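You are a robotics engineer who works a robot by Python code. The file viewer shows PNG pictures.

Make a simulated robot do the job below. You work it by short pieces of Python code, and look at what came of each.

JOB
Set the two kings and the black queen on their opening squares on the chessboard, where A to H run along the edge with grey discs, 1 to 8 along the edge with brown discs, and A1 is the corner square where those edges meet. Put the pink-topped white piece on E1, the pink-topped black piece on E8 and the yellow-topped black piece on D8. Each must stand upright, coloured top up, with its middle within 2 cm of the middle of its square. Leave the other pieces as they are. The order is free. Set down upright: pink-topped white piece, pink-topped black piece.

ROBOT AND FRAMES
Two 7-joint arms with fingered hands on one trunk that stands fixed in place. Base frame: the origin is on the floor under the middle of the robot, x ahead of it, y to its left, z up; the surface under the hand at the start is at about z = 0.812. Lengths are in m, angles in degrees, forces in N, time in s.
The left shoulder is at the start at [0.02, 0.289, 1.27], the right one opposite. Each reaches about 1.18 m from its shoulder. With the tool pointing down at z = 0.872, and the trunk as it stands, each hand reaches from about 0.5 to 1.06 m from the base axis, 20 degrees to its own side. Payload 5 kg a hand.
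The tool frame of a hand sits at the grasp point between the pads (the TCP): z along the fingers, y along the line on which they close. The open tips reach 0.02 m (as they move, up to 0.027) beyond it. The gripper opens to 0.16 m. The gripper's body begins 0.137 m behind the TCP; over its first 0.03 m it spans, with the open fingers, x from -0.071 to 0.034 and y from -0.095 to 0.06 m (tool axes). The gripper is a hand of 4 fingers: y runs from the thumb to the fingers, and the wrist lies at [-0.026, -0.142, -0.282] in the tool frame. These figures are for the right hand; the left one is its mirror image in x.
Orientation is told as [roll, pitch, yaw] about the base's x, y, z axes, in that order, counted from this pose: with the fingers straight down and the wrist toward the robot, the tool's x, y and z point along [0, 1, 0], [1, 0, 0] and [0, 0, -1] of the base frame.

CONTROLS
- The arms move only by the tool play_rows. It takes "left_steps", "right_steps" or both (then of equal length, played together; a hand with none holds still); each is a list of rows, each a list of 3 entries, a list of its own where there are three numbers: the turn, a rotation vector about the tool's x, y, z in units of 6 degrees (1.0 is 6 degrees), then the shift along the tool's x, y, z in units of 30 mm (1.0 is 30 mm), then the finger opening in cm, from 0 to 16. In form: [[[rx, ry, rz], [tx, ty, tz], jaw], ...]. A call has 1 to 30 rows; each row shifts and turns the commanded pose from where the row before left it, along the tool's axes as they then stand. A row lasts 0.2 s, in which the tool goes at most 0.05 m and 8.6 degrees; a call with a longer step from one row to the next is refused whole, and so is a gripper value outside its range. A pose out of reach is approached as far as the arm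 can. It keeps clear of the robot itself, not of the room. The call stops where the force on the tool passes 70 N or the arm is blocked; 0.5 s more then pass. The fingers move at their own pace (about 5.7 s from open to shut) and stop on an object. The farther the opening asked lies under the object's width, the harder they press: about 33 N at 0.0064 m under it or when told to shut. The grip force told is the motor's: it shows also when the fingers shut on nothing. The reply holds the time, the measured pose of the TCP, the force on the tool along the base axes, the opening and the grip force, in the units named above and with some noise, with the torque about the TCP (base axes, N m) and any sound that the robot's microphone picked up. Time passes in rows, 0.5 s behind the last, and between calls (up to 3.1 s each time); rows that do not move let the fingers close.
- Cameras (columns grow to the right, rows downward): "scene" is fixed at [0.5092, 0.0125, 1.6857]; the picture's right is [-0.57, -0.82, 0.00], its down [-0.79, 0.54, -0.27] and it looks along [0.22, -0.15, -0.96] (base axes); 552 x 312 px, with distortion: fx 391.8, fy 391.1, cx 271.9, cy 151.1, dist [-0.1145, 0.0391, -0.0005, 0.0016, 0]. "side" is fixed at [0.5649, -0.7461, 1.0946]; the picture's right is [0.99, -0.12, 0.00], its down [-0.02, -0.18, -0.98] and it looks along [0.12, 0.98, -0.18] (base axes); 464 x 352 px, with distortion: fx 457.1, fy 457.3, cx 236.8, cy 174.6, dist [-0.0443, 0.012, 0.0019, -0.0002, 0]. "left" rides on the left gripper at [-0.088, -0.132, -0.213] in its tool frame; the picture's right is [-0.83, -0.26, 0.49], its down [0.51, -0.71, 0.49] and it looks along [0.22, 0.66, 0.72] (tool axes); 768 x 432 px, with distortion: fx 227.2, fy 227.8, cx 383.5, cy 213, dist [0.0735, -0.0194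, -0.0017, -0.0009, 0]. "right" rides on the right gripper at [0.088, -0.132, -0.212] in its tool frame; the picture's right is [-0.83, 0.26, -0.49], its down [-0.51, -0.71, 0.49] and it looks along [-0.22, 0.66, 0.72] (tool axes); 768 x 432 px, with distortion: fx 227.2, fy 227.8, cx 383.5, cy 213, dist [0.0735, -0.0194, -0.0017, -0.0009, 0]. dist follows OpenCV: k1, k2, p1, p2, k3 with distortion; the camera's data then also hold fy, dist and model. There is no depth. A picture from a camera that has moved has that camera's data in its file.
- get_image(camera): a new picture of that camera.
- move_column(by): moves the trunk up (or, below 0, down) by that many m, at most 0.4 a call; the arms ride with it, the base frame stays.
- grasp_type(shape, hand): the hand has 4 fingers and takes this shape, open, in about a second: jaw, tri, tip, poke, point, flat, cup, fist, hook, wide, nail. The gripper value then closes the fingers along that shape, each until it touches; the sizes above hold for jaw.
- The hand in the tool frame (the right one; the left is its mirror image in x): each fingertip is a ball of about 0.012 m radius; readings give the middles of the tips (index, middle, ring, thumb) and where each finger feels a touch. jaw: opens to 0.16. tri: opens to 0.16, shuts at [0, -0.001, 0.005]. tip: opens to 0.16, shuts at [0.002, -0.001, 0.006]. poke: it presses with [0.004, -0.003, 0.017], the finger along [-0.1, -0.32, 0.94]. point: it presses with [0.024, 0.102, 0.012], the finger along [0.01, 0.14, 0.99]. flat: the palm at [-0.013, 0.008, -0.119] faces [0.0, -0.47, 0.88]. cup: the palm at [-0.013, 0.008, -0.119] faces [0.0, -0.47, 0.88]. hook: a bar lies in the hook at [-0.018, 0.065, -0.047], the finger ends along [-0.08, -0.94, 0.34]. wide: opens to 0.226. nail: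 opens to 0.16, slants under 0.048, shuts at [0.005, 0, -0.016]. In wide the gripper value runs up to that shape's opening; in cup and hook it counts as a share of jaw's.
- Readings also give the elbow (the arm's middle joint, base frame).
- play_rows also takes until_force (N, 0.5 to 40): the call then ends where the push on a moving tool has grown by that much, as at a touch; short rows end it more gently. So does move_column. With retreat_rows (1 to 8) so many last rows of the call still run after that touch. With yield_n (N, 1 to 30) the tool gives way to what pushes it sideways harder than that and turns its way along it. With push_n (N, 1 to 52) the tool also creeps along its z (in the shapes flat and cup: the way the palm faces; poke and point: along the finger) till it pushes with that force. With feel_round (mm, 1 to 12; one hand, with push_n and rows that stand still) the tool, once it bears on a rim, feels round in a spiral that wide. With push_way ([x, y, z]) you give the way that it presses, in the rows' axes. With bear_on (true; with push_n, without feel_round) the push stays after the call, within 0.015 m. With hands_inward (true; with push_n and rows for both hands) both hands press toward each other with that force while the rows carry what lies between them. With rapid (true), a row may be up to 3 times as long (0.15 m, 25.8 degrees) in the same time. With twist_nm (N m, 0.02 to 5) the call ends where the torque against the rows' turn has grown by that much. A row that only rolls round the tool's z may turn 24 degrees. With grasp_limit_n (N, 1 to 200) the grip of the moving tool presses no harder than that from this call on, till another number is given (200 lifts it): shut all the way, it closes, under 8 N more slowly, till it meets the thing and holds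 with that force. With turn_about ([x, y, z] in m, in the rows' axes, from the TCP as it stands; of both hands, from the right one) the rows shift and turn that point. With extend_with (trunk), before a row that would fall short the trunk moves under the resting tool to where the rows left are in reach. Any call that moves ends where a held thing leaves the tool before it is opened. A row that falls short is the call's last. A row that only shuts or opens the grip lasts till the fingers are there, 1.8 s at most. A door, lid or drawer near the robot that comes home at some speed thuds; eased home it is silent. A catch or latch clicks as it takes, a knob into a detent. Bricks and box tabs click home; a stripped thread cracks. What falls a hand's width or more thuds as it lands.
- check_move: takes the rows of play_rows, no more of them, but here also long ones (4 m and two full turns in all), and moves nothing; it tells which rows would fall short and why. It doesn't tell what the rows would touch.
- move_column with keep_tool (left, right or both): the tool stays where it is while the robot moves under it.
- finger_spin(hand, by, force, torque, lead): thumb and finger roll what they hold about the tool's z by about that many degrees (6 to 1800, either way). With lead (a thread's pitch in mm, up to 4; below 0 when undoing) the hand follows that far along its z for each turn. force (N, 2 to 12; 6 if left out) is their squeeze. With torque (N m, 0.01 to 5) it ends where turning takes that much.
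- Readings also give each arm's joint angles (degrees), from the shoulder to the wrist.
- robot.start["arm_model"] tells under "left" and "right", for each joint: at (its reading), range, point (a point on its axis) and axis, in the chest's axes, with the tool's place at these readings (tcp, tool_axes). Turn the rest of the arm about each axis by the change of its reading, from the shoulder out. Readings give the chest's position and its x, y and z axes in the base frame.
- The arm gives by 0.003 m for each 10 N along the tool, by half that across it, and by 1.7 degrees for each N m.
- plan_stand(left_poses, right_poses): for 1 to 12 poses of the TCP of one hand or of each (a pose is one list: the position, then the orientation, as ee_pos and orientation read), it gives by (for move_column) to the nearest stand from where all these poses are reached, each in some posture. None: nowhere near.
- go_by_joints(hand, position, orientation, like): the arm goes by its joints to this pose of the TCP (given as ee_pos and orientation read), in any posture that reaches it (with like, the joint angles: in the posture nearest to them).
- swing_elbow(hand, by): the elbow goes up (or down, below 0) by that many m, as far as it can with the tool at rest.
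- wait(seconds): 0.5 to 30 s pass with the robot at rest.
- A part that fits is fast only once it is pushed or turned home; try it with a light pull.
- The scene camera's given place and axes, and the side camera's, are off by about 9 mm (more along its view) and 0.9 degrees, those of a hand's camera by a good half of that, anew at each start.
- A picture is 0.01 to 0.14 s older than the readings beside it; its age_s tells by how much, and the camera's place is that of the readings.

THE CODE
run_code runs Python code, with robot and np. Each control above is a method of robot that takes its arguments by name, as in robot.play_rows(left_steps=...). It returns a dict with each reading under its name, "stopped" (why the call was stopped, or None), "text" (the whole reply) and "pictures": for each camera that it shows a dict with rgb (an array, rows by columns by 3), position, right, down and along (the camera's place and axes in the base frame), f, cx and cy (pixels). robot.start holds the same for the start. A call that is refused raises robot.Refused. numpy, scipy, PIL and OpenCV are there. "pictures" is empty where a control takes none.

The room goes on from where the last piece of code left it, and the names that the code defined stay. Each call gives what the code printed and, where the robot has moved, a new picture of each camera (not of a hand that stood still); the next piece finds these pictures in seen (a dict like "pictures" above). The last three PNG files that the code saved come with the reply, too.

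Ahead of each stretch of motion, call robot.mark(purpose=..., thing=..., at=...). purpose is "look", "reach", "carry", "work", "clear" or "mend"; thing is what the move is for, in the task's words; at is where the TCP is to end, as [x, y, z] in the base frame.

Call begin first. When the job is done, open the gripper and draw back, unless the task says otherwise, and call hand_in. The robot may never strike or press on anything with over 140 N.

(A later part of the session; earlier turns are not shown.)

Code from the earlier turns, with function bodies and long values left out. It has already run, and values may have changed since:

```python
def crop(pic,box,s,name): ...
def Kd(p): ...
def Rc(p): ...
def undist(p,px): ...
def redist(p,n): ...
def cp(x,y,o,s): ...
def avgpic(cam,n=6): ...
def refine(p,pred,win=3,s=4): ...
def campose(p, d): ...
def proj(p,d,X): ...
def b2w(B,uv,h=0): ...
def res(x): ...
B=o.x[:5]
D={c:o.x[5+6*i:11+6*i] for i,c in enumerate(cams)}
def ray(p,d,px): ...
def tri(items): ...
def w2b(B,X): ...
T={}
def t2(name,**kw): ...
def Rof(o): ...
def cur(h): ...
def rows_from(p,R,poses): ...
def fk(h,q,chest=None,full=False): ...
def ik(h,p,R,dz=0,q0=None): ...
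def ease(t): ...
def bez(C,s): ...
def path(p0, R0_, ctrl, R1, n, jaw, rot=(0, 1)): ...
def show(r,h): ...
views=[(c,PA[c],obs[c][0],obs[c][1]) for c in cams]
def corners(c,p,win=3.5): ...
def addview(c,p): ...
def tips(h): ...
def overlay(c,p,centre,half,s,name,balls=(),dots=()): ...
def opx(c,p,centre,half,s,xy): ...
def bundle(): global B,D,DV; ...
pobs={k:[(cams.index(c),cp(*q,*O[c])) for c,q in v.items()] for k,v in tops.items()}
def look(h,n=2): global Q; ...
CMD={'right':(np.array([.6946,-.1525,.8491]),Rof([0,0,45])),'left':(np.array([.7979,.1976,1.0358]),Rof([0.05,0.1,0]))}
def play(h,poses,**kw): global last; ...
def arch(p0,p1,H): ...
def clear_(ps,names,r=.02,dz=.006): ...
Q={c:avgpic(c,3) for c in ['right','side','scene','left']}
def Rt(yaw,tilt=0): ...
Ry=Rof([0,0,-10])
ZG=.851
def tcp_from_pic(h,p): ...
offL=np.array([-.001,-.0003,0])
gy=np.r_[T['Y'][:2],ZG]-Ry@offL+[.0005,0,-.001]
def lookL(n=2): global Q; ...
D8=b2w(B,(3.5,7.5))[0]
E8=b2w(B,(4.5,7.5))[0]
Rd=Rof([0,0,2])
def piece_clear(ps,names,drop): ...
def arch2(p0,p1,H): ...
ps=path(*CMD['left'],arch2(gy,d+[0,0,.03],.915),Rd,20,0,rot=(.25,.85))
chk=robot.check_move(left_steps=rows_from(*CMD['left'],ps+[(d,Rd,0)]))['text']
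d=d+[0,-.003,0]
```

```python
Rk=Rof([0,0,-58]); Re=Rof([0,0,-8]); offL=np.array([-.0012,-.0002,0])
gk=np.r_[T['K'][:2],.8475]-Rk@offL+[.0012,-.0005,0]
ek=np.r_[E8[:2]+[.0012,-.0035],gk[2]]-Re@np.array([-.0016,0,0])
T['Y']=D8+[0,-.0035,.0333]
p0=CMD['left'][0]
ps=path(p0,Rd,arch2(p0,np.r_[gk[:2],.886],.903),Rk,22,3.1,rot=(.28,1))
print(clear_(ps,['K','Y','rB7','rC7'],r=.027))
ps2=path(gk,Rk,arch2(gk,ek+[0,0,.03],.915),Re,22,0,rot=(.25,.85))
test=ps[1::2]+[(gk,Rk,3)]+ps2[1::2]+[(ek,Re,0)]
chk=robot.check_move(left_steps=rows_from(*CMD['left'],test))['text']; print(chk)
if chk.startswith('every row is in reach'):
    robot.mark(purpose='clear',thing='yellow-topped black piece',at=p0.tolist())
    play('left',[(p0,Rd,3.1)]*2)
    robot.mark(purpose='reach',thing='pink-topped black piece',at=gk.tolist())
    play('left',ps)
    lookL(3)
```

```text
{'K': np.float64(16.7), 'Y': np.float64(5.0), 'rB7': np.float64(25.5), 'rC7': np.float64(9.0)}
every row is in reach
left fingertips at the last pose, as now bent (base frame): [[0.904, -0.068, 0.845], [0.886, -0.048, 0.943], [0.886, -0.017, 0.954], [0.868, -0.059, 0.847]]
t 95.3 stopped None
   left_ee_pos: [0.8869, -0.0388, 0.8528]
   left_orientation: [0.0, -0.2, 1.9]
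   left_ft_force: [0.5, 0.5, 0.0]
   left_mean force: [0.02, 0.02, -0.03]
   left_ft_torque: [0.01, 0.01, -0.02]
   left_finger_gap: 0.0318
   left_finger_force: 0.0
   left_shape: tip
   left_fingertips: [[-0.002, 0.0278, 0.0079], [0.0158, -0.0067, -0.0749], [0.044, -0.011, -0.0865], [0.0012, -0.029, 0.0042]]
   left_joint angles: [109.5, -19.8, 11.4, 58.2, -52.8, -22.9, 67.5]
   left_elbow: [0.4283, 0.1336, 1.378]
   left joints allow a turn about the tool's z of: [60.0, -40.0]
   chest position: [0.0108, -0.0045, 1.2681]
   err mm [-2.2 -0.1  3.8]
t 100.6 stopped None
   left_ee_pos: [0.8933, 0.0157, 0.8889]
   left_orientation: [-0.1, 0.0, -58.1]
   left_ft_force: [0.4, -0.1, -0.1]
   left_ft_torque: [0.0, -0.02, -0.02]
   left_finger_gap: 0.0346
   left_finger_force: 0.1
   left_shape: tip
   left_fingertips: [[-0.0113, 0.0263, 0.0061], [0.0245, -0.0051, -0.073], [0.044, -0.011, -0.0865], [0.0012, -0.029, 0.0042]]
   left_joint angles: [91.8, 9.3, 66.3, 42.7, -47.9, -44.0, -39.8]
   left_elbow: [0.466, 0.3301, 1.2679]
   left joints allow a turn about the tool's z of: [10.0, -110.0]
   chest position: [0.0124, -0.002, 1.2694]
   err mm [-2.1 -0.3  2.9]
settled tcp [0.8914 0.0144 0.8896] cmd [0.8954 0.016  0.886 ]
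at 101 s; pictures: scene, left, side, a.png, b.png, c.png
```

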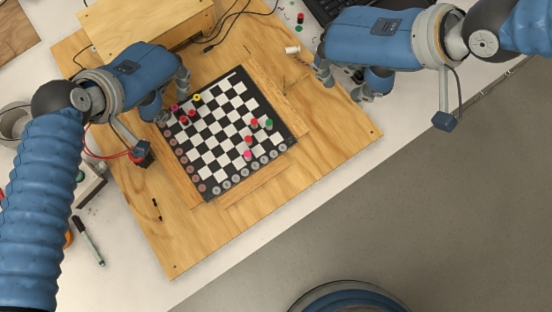

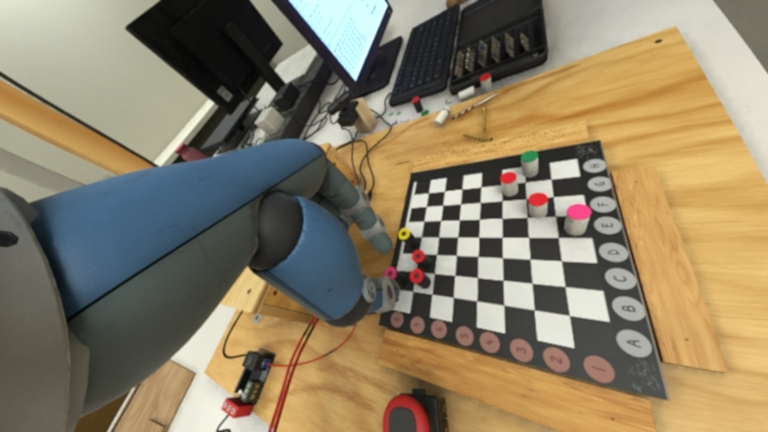

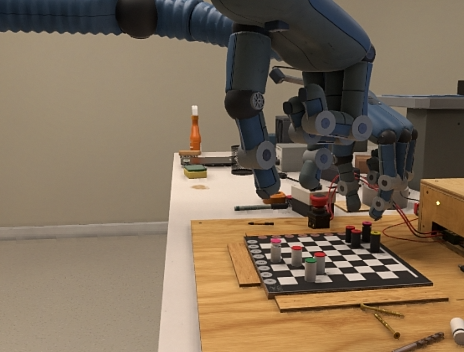

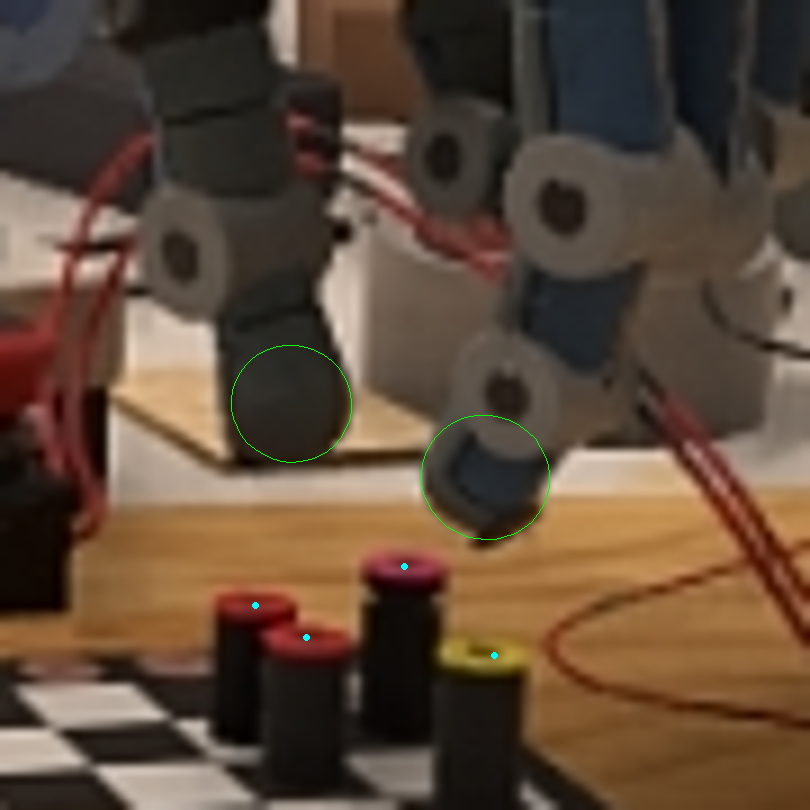

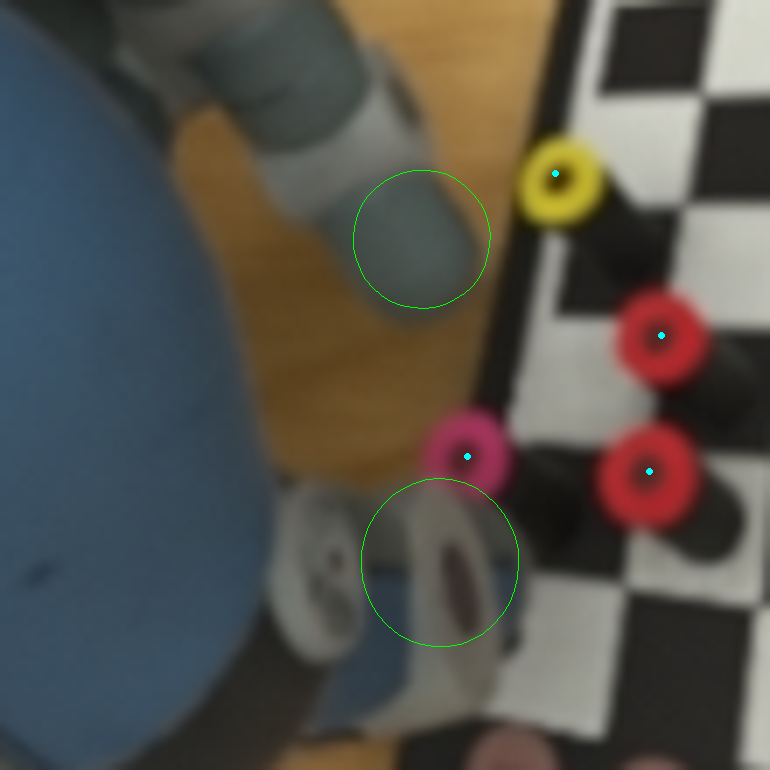

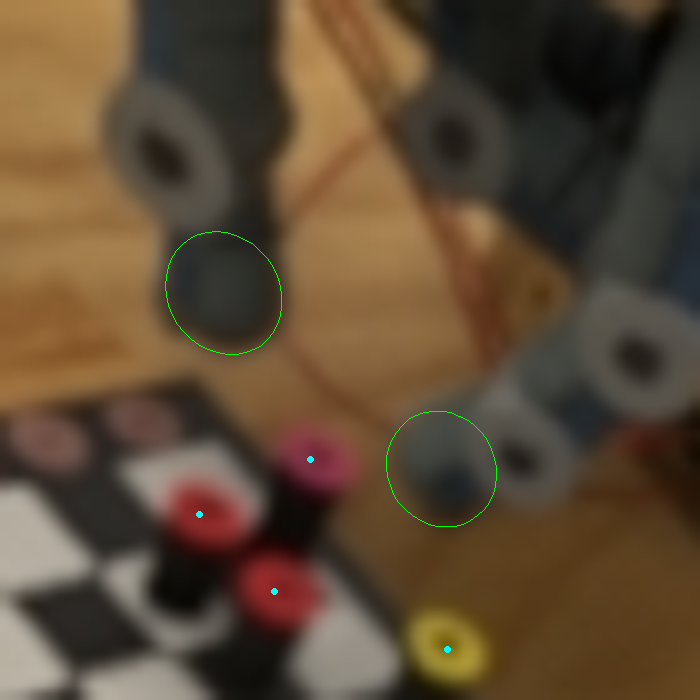

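```python
last=robot.wait(seconds=0.5); show(last,'left')
Q={c:avgpic(c,4) for c in ['left','side','right','scene']}
crop(Q['scene'],(70,20,240,180),6,'a.png')
crop(Q['side'],(300,110,464,270),6,'b.png')
crop(Q['right'],(240,0,420,180),6,'c.png')
```

```text
t 101.1 stopped None
   left_ee_pos: [0.8927, 0.0156, 0.8894]
   left_orientation: [-0.1, 0.0, -58.1]
   left_ft_force: [-0.8, 0.7, -0.6]
   left_mean force: [-0.21, -0.1, 0.26]
   left_ft_torque: [0.02, 0.01, 0.02]
   left_finger_gap: 0.0346
   left_finger_force: 0.1
   left_shape: tip
   left_fingertips: [[-0.0113, 0.0263, 0.0061], [0.0245, -0.0051, -0.073], [0.044, -0.011, -0.0865], [0.0012, -0.029, 0.0042]]
   left_joint angles: [91.8, 9.4, 66.3, 42.7, -47.8, -44.0, -39.9]
   left_elbow: [0.4668, 0.3321, 1.2706]
   chest position: [0.0124, -0.0021, 1.2694]
at 101 s; pictures: scene, side, a.png, b.png, c.png
```

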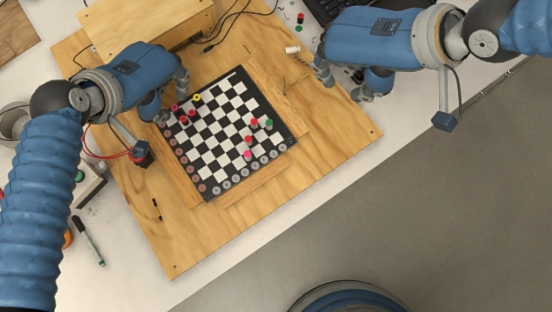

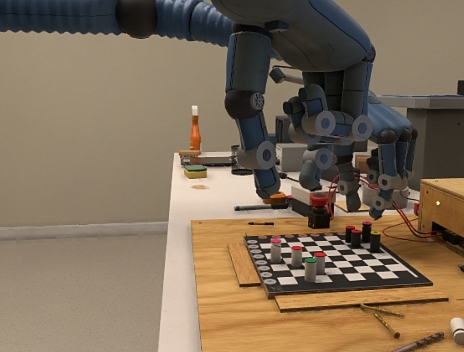

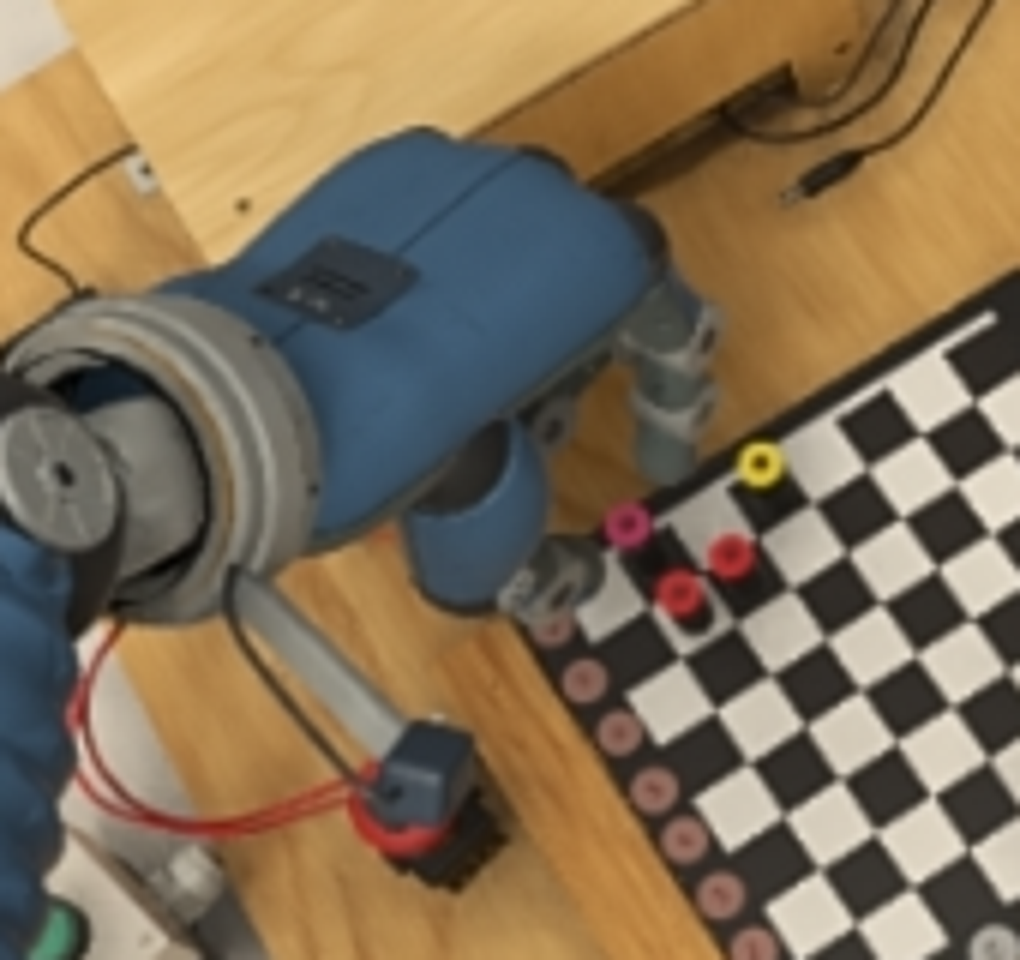

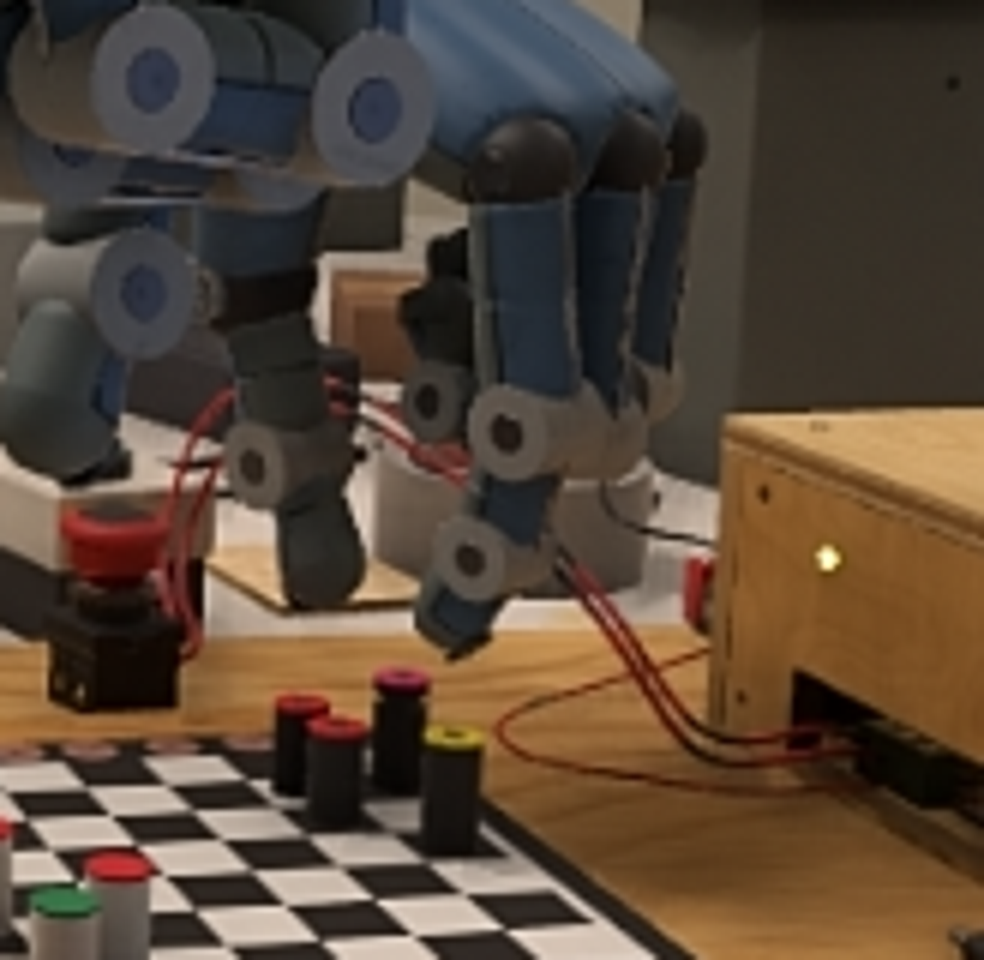

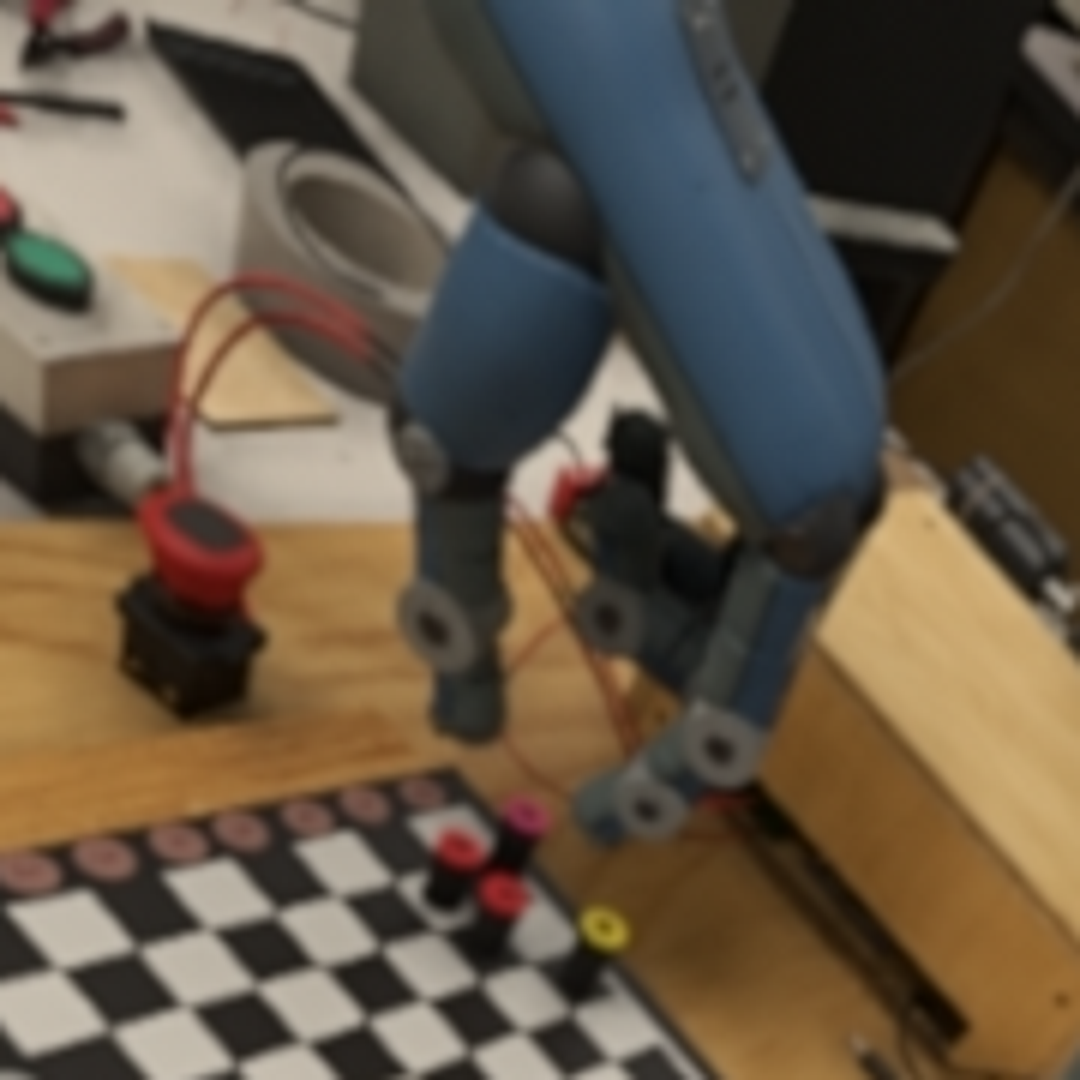

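```python
addview('left',Q['left']); j=len(views)-1; bundle()
def t3(a,b,c): return tri([(Q['scene'],D['scene'],cp(*a,(70,20),6)),(Q['side'],D['side'],cp(*b,(300,110),6)),(Q['right'],D['right'],cp(*c,(240,0),6))])
T['Y'],e=t3((761,464),(453,736),(604,928)); print('Y',T['Y'],w2b(B,T['Y']),e)
print('K',t3((628,523),(402,680),(525,814)))
pc=np.array([.8927,.0154,.8893]); Rn=Rk
for n,a in dict(idxDIP=((706,405),(468,560),(648,806)),idxPIP=((707,328),(506,432),(718,746)),thumbIP=((566,590),(252,466),(432,626))).items():
    X,e=t3(*a); print(n,(Rn.T@(X-pc)).round(4),np.array(e))
    if n=='idxDIP': dip=Rn.T@(X-pc)
    if n=='thumbIP': tip_=Rn.T@(X-pc)
def hand_pts(ix,th,dip,tip_):
    rng=np.random.default_rng(0); s=rng.normal(size=(300,3)); s/=np.linalg.norm(s,axis=1)[:,None]
    a=np.linspace(0,2*np.pi,36); ring=np.c_[0*a,np.cos(a),np.sin(a)]
    return dict(index=ix+.012*s,thumb=th+.0135*s,dip=np.vstack([dip+.012*ring+[w,0,0] for w in np.linspace(0,.028,5)]),tip=np.vstack([tip_+.014*ring+[w,0,0] for w in np.linspace(0,.034,5)]))
HP=hand_pts(np.array([-.0113,.0263,.0061]),np.array([.0012,-.029,.0042]),dip,tip_)
def clr(p,R,HP,names):
    o={}
    for n in names:
        b=min(((np.hypot(np.maximum(np.linalg.norm((p+v@R.T)[:,:2]-T[n][:2],axis=1)-.0085,0),np.maximum((p+v@R.T)[:,2]-T[n][2],0)).min(),k) for k,v in HP.items()))
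        o[n]=(round(float(b[0])*1000,1),b[1])
    return o
for yaw in [-58,-54,-50,-46,-42]:
    R=Rof([0,0,yaw]); p=np.r_[T['K'][:2],.851]-R@np.array([-.0045,-.001,0]); print(yaw,p.round(4),clr(p,R,HP,['K','Y','rB7','rC7']))
for yaw in [-20,-10,0,5]:
    R=Rof([0,0,yaw]); p=np.r_[E8[:2]+[0,-.003],.851]-R@np.array([-.0045,-.001,0]); print('E8',yaw,p.round(4),clr(p,R,HP,['Y']))
```

```text
left corners 42 shift [-0.75846817  1.02355566]
B [ 0.79964 -0.04911  0.82253  0.00278  0.02538] [0.00054 0.00052 0.0008  0.00193 0.00005] 163.9818499206038
K [0.8939 0.0162 0.8567] [1.4378 7.7215 0.0341] [0.15 0.   0.04 0.1  0.25]
rB7 [0.8619 0.0139 0.8505] [1.5248 6.4588 0.028 ] [0.11 0.43 0.21 0.22]
rC7 [ 0.8634 -0.01    0.8512] [2.4652 6.5146 0.0287] [0.2  0.32 0.24 0.34]
G [ 0.7438 -0.1407  0.8535] [7.6008 1.7913 0.031 ] [0.18 0.29 0.69 0.16]
rG3 [ 0.7653 -0.1145  0.8515] [6.5744 2.6411 0.0289] [0.24 0.18 0.6  0.31]
rF2 [ 0.7387 -0.0809  0.8514] [5.2467 1.5966 0.0288] [0.19 0.12 0.6  0.15]
Y [ 0.88674852 -0.03893036  0.85624958] [3.60856093 7.43287545 0.03371532] [np.float64(0.31), np.float64(0.32), np.float64(0.53)]
K (array([0.89448698, 0.0160134 , 0.85651744]), [np.float64(0.1), np.float64(0.44), np.float64(0.38)])
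idxDIP [-0.0236  0.0389 -0.0168] [0.46 1.13 0.65]
idxPIP [-0.027   0.0513 -0.0557] [1.15 1.1  0.5 ]
thumbIP [-0.0144 -0.0462 -0.0284] [0.37 0.65 0.68]
-58 [0.8983 0.0177 0.851 ] {'K': (6.7, 'thumb'), 'Y': (7.7, 'dip'), 'rB7': (14.6, 'thumb'), 'rC7': (18.8, 'index')}
-54 [0.8981 0.018  0.851 ] {'K': (6.7, 'thumb'), 'Y': (10.6, 'dip'), 'rB7': (12.9, 'thumb'), 'rC7': (20.6, 'index')}
-50 [0.898  0.0183 0.851 ] {'K': (6.7, 'thumb'), 'Y': (13.3, 'dip'), 'rB7': (11.2, 'thumb'), 'rC7': (22.4, 'index')}
-46 [0.8979 0.0186 0.851 ] {'K': (6.7, 'thumb'), 'Y': (15.8, 'dip'), 'rB7': (9.3, 'thumb'), 'rC7': (24.2, 'index')}
-42 [0.8977 0.0189 0.851 ] {'K': (6.7, 'thumb'), 'Y': (18.3, 'dip'), 'rB7': (7.4, 'thumb'), 'rC7': (25.9, 'index')}
E8 -20 [ 0.8902 -0.0608  0.851 ] {'Y': (3.8, 'thumb')}
E8 -10 [ 0.8895 -0.0604  0.851 ] {'Y': (7.9, 'thumb')}
E8 0 [ 0.8887 -0.0602  0.851 ] {'Y': (11.7, 'thumb')}
E8 5 [ 0.8883 -0.0601  0.851 ] {'Y': (13.6, 'thumb')}
at 101 s; pictures: none, as the robot has not moved
```

```python
bias=np.array([.0024,.0003,-.0031])
Rk=Rof([0,0,-52]); gk_act=np.r_[T['K'][:2],.8495]-Rk@np.array([-.004,-.0008,0]); gk=gk_act+bias
robot.mark(purpose='reach',thing='pink-topped black piece',at=gk_act.tolist())
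ps=path(*CMD['left'],[gk+[0,0,.034],gk+[0,0,.03],gk],Rk,9,3.1,rot=(0,.4))
print(gk_act)
play('left',ps)
lookL(3); Q['scene']=avgpic('scene',3); overlay('scene',Q['scene'],cur('left')[0],35,10,'c.png',tips('left')[[0,3]],T.values())
```

```text
[0.89756595 0.01801892 0.8495    ]
t 103.7 stopped None
   left_ee_pos: [0.8969, 0.0185, 0.8509]
   left_orientation: [0.0, 0.1, -52.1]
   left_ft_force: [0.0, 0.6, 0.0]
   left_ft_torque: [-0.03, -0.02, 0.03]
   left_finger_gap: 0.0346
   left_finger_force: 0.1
   left_shape: tip
   left_fingertips: [[-0.0113, 0.0263, 0.0061], [0.0245, -0.0051, -0.073], [0.044, -0.011, -0.0865], [0.0012, -0.029, 0.0042]]
   left_joint angles: [90.6, 8.9, 62.2, 43.9, -48.9, -37.8, -33.0]
   left_elbow: [0.4667, 0.3284, 1.2588]
   left joints allow a turn about the tool's z of: [10.0, -100.0]
   chest position: [0.0124, -0.002, 1.2694]
   err mm [-3.1  0.2  4.5]
settled tcp [0.8967 0.0192 0.8484] cmd [0.9    0.0183 0.8464]
at 104 s; pictures: scene, left, side, a.png, b.png, c.png
```

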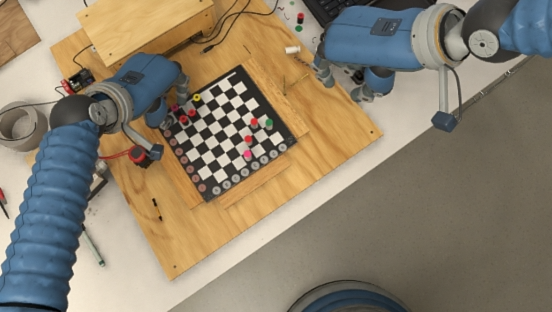

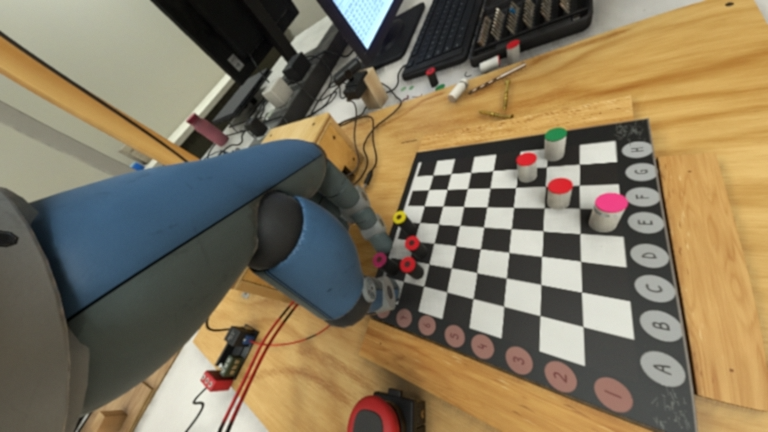

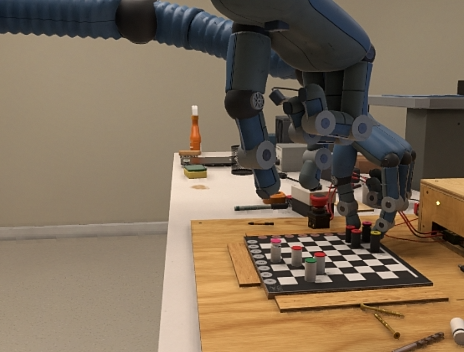

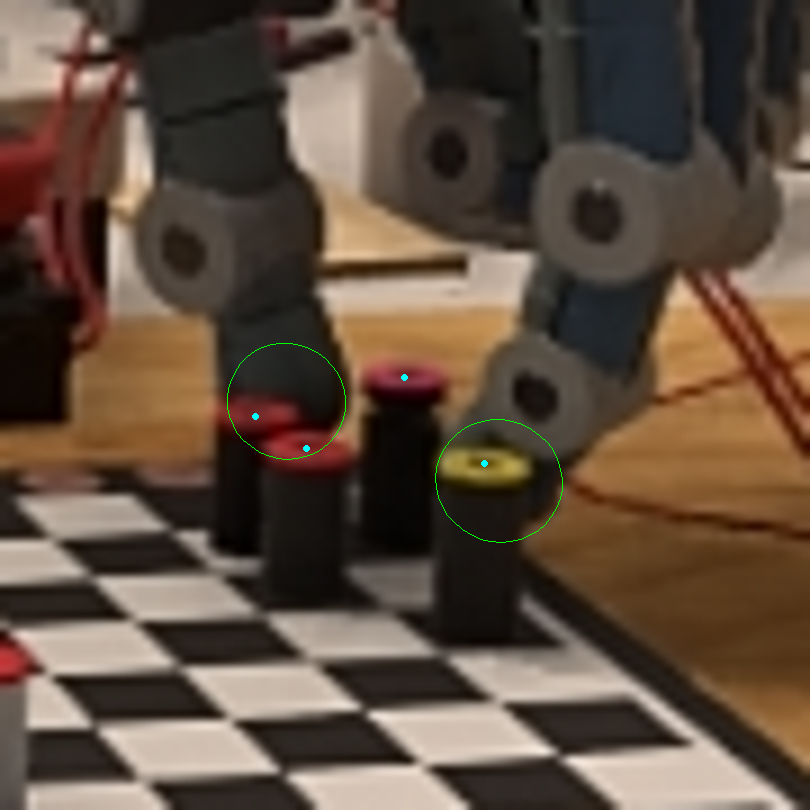

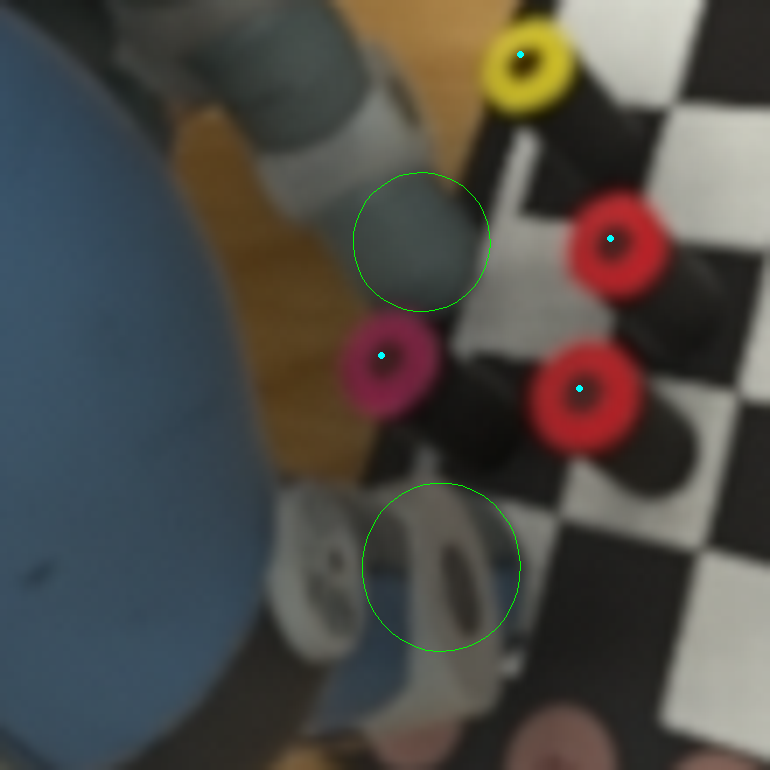

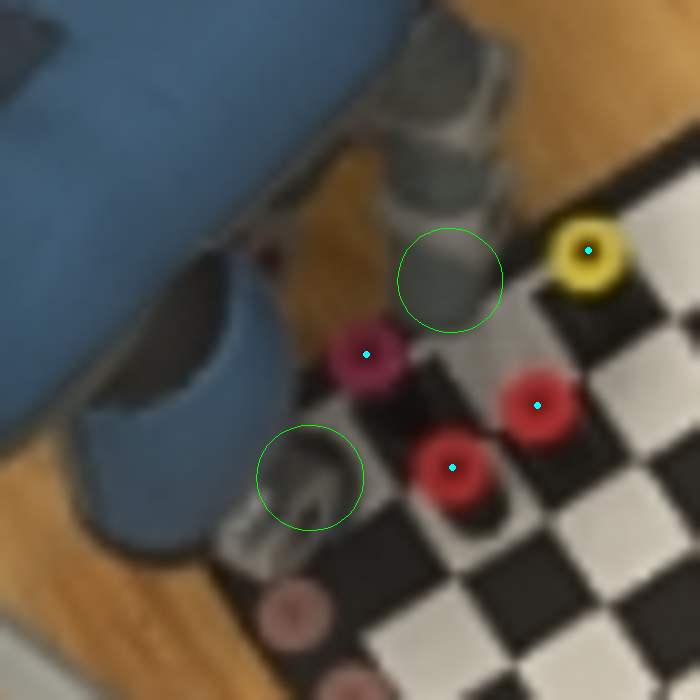

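```python
play('left',[(gk,Rk,0)]*3,grasp_limit_n=6)
lookL(3); Q['scene']=avgpic('scene',3); overlay('scene',Q['scene'],cur('left')[0],35,10,'c.png',tips('left')[[0,3]],T.values())
```

```text
t 109.8 stopped None
   left_ee_pos: [0.8968, 0.0182, 0.8507]
   left_orientation: [0.0, 0.1, -52.1]
   left_ft_force: [0.1, -0.5, -0.6]
   left_mean force: [-0.02, -0.03, 0.02]
   left_ft_torque: [0.0, -0.04, -0.01]
   left_finger_gap: 0.0365
   left_finger_force: 4.5
   left_shape: tip
   left_fingertips: [[-0.0031, 0.0486, 0.0069], [0.0244, -0.0079, -0.0769], [0.044, -0.011, -0.0865], [-0.0006, -0.0099, 0.0051]]
   left_joint angles: [90.6, 8.9, 62.2, 43.9, -48.9, -37.8, -33.0]
   left_elbow: [0.4667, 0.3284, 1.2588]
   left joints allow a turn about the tool's z of: [10.0, -100.0]
   chest position: [0.0124, -0.0021, 1.2694]
   err mm [-3.2 -0.1  4.3]
settled tcp [0.8966 0.019  0.8483] cmd [0.9    0.0183 0.8464]
at 116 s; pictures: scene, left, side, a.png, b.png, c.png
```

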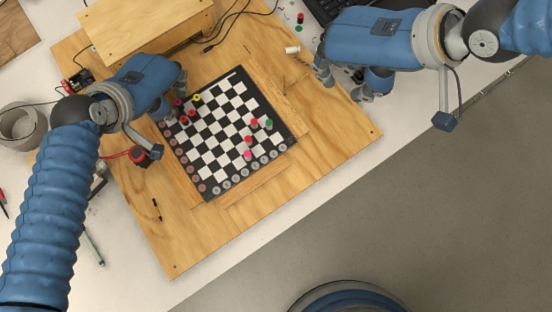

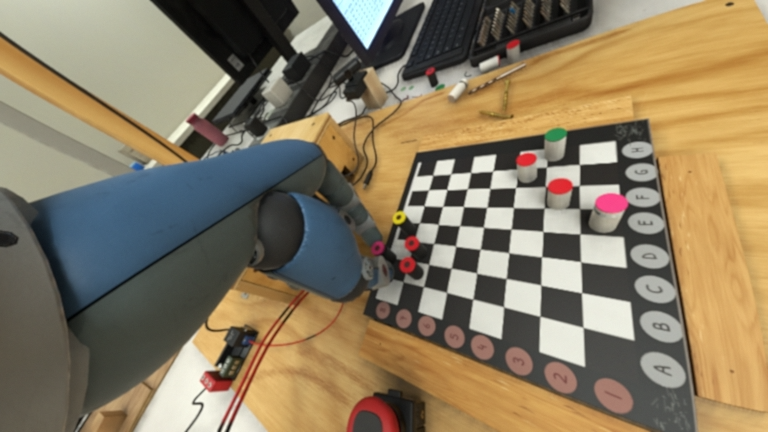

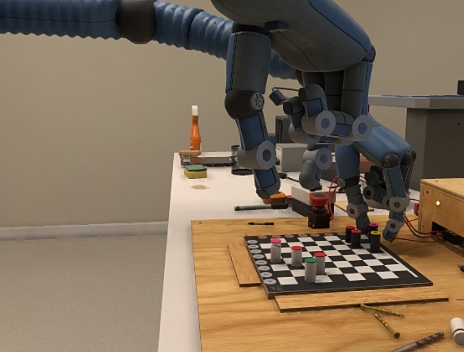

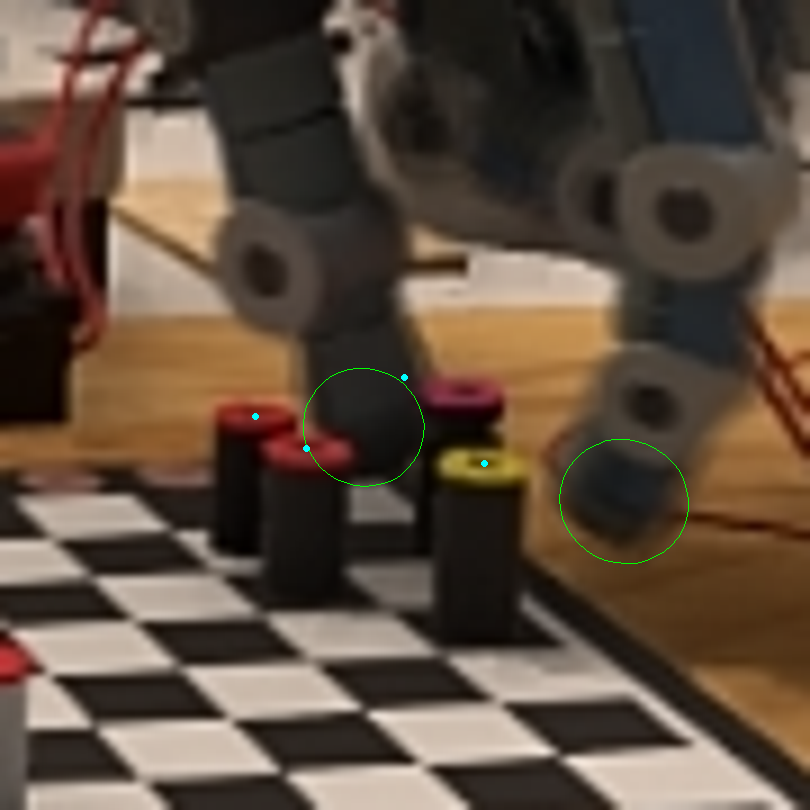

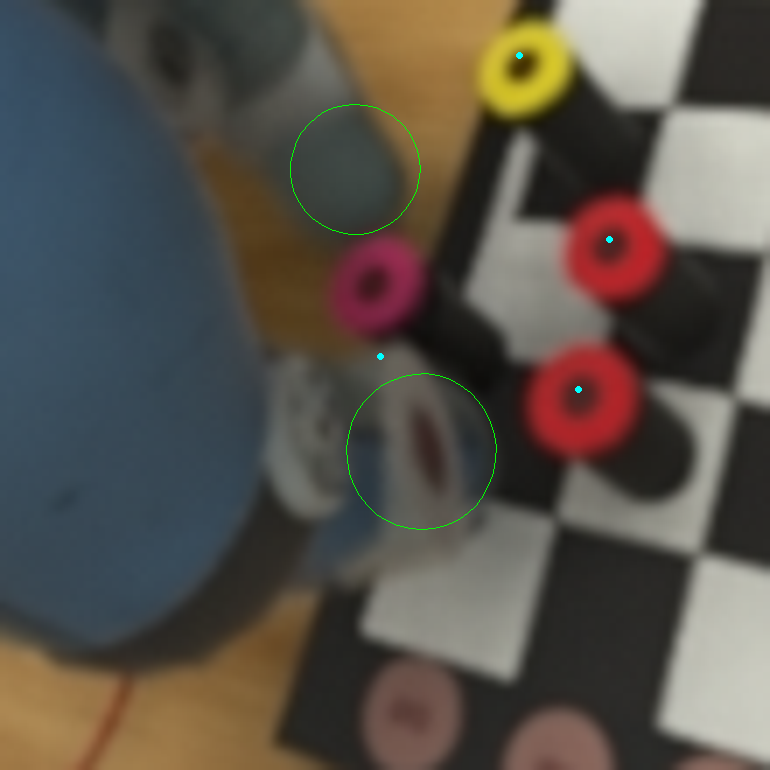

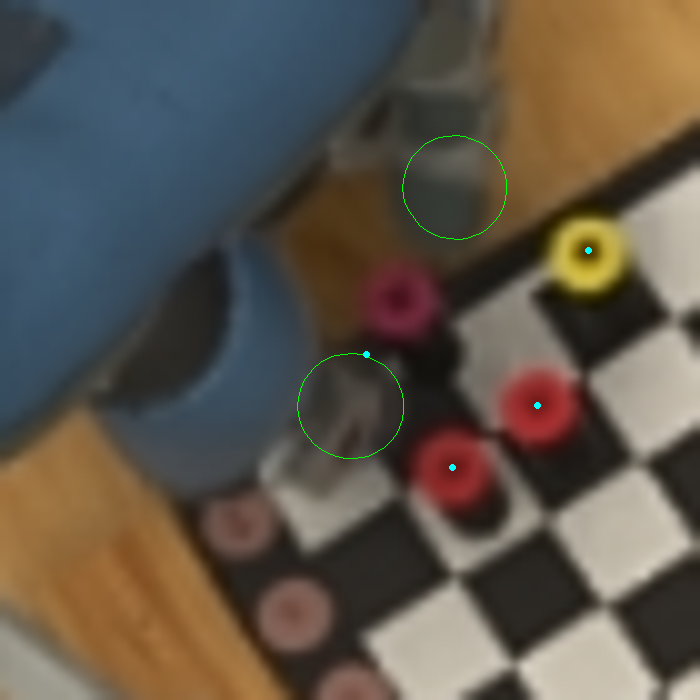

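```python
crop(seen['left'],(300,150,460,320),6,'d.png')
robot.mark(purpose='mend',thing='pink-topped black piece',at=gk_act.tolist())
play('left',[(gk,Rk,7.5)]*2)
Q={c:avgpic(c,1) for c in ['left','side','right','scene']}
crop(Q['scene'],(70,20,240,180),6,'a.png')
crop(Q['side'],(300,110,464,270),6,'b.png')
crop(Q['right'],(240,0,420,180),6,'c.png')
```

```text
t 118.6 stopped None
   left_ee_pos: [0.8968, 0.0182, 0.8507]
   left_orientation: [0.0, 0.1, -52.1]
   left_ft_force: [-0.4, 0.3, 0.6]
   left_mean force: [0.04, 0.07, -0.11]
   left_ft_torque: [-0.01, 0.01, -0.02]
   left_finger_gap: 0.0785
   left_finger_force: 0.0
   left_shape: tip
   left_fingertips: [[-0.0027, 0.0515, 0.0065], [0.0246, -0.0092, -0.0776], [0.045, -0.0108, -0.0855], [-0.0002, -0.052, 0.0042]]
   left_joint angles: [90.6, 8.9, 62.2, 43.9, -48.9, -37.7, -33.0]
   left_elbow: [0.4667, 0.3284, 1.2588]
   left joints allow a turn about the tool's z of: [10.0, -100.0]
   chest position: [0.0124, -0.0021, 1.2694]
   err mm [-3.2 -0.1  4.3]
at 119 s; pictures: scene, left, side, a.png, b.png, c.png
```

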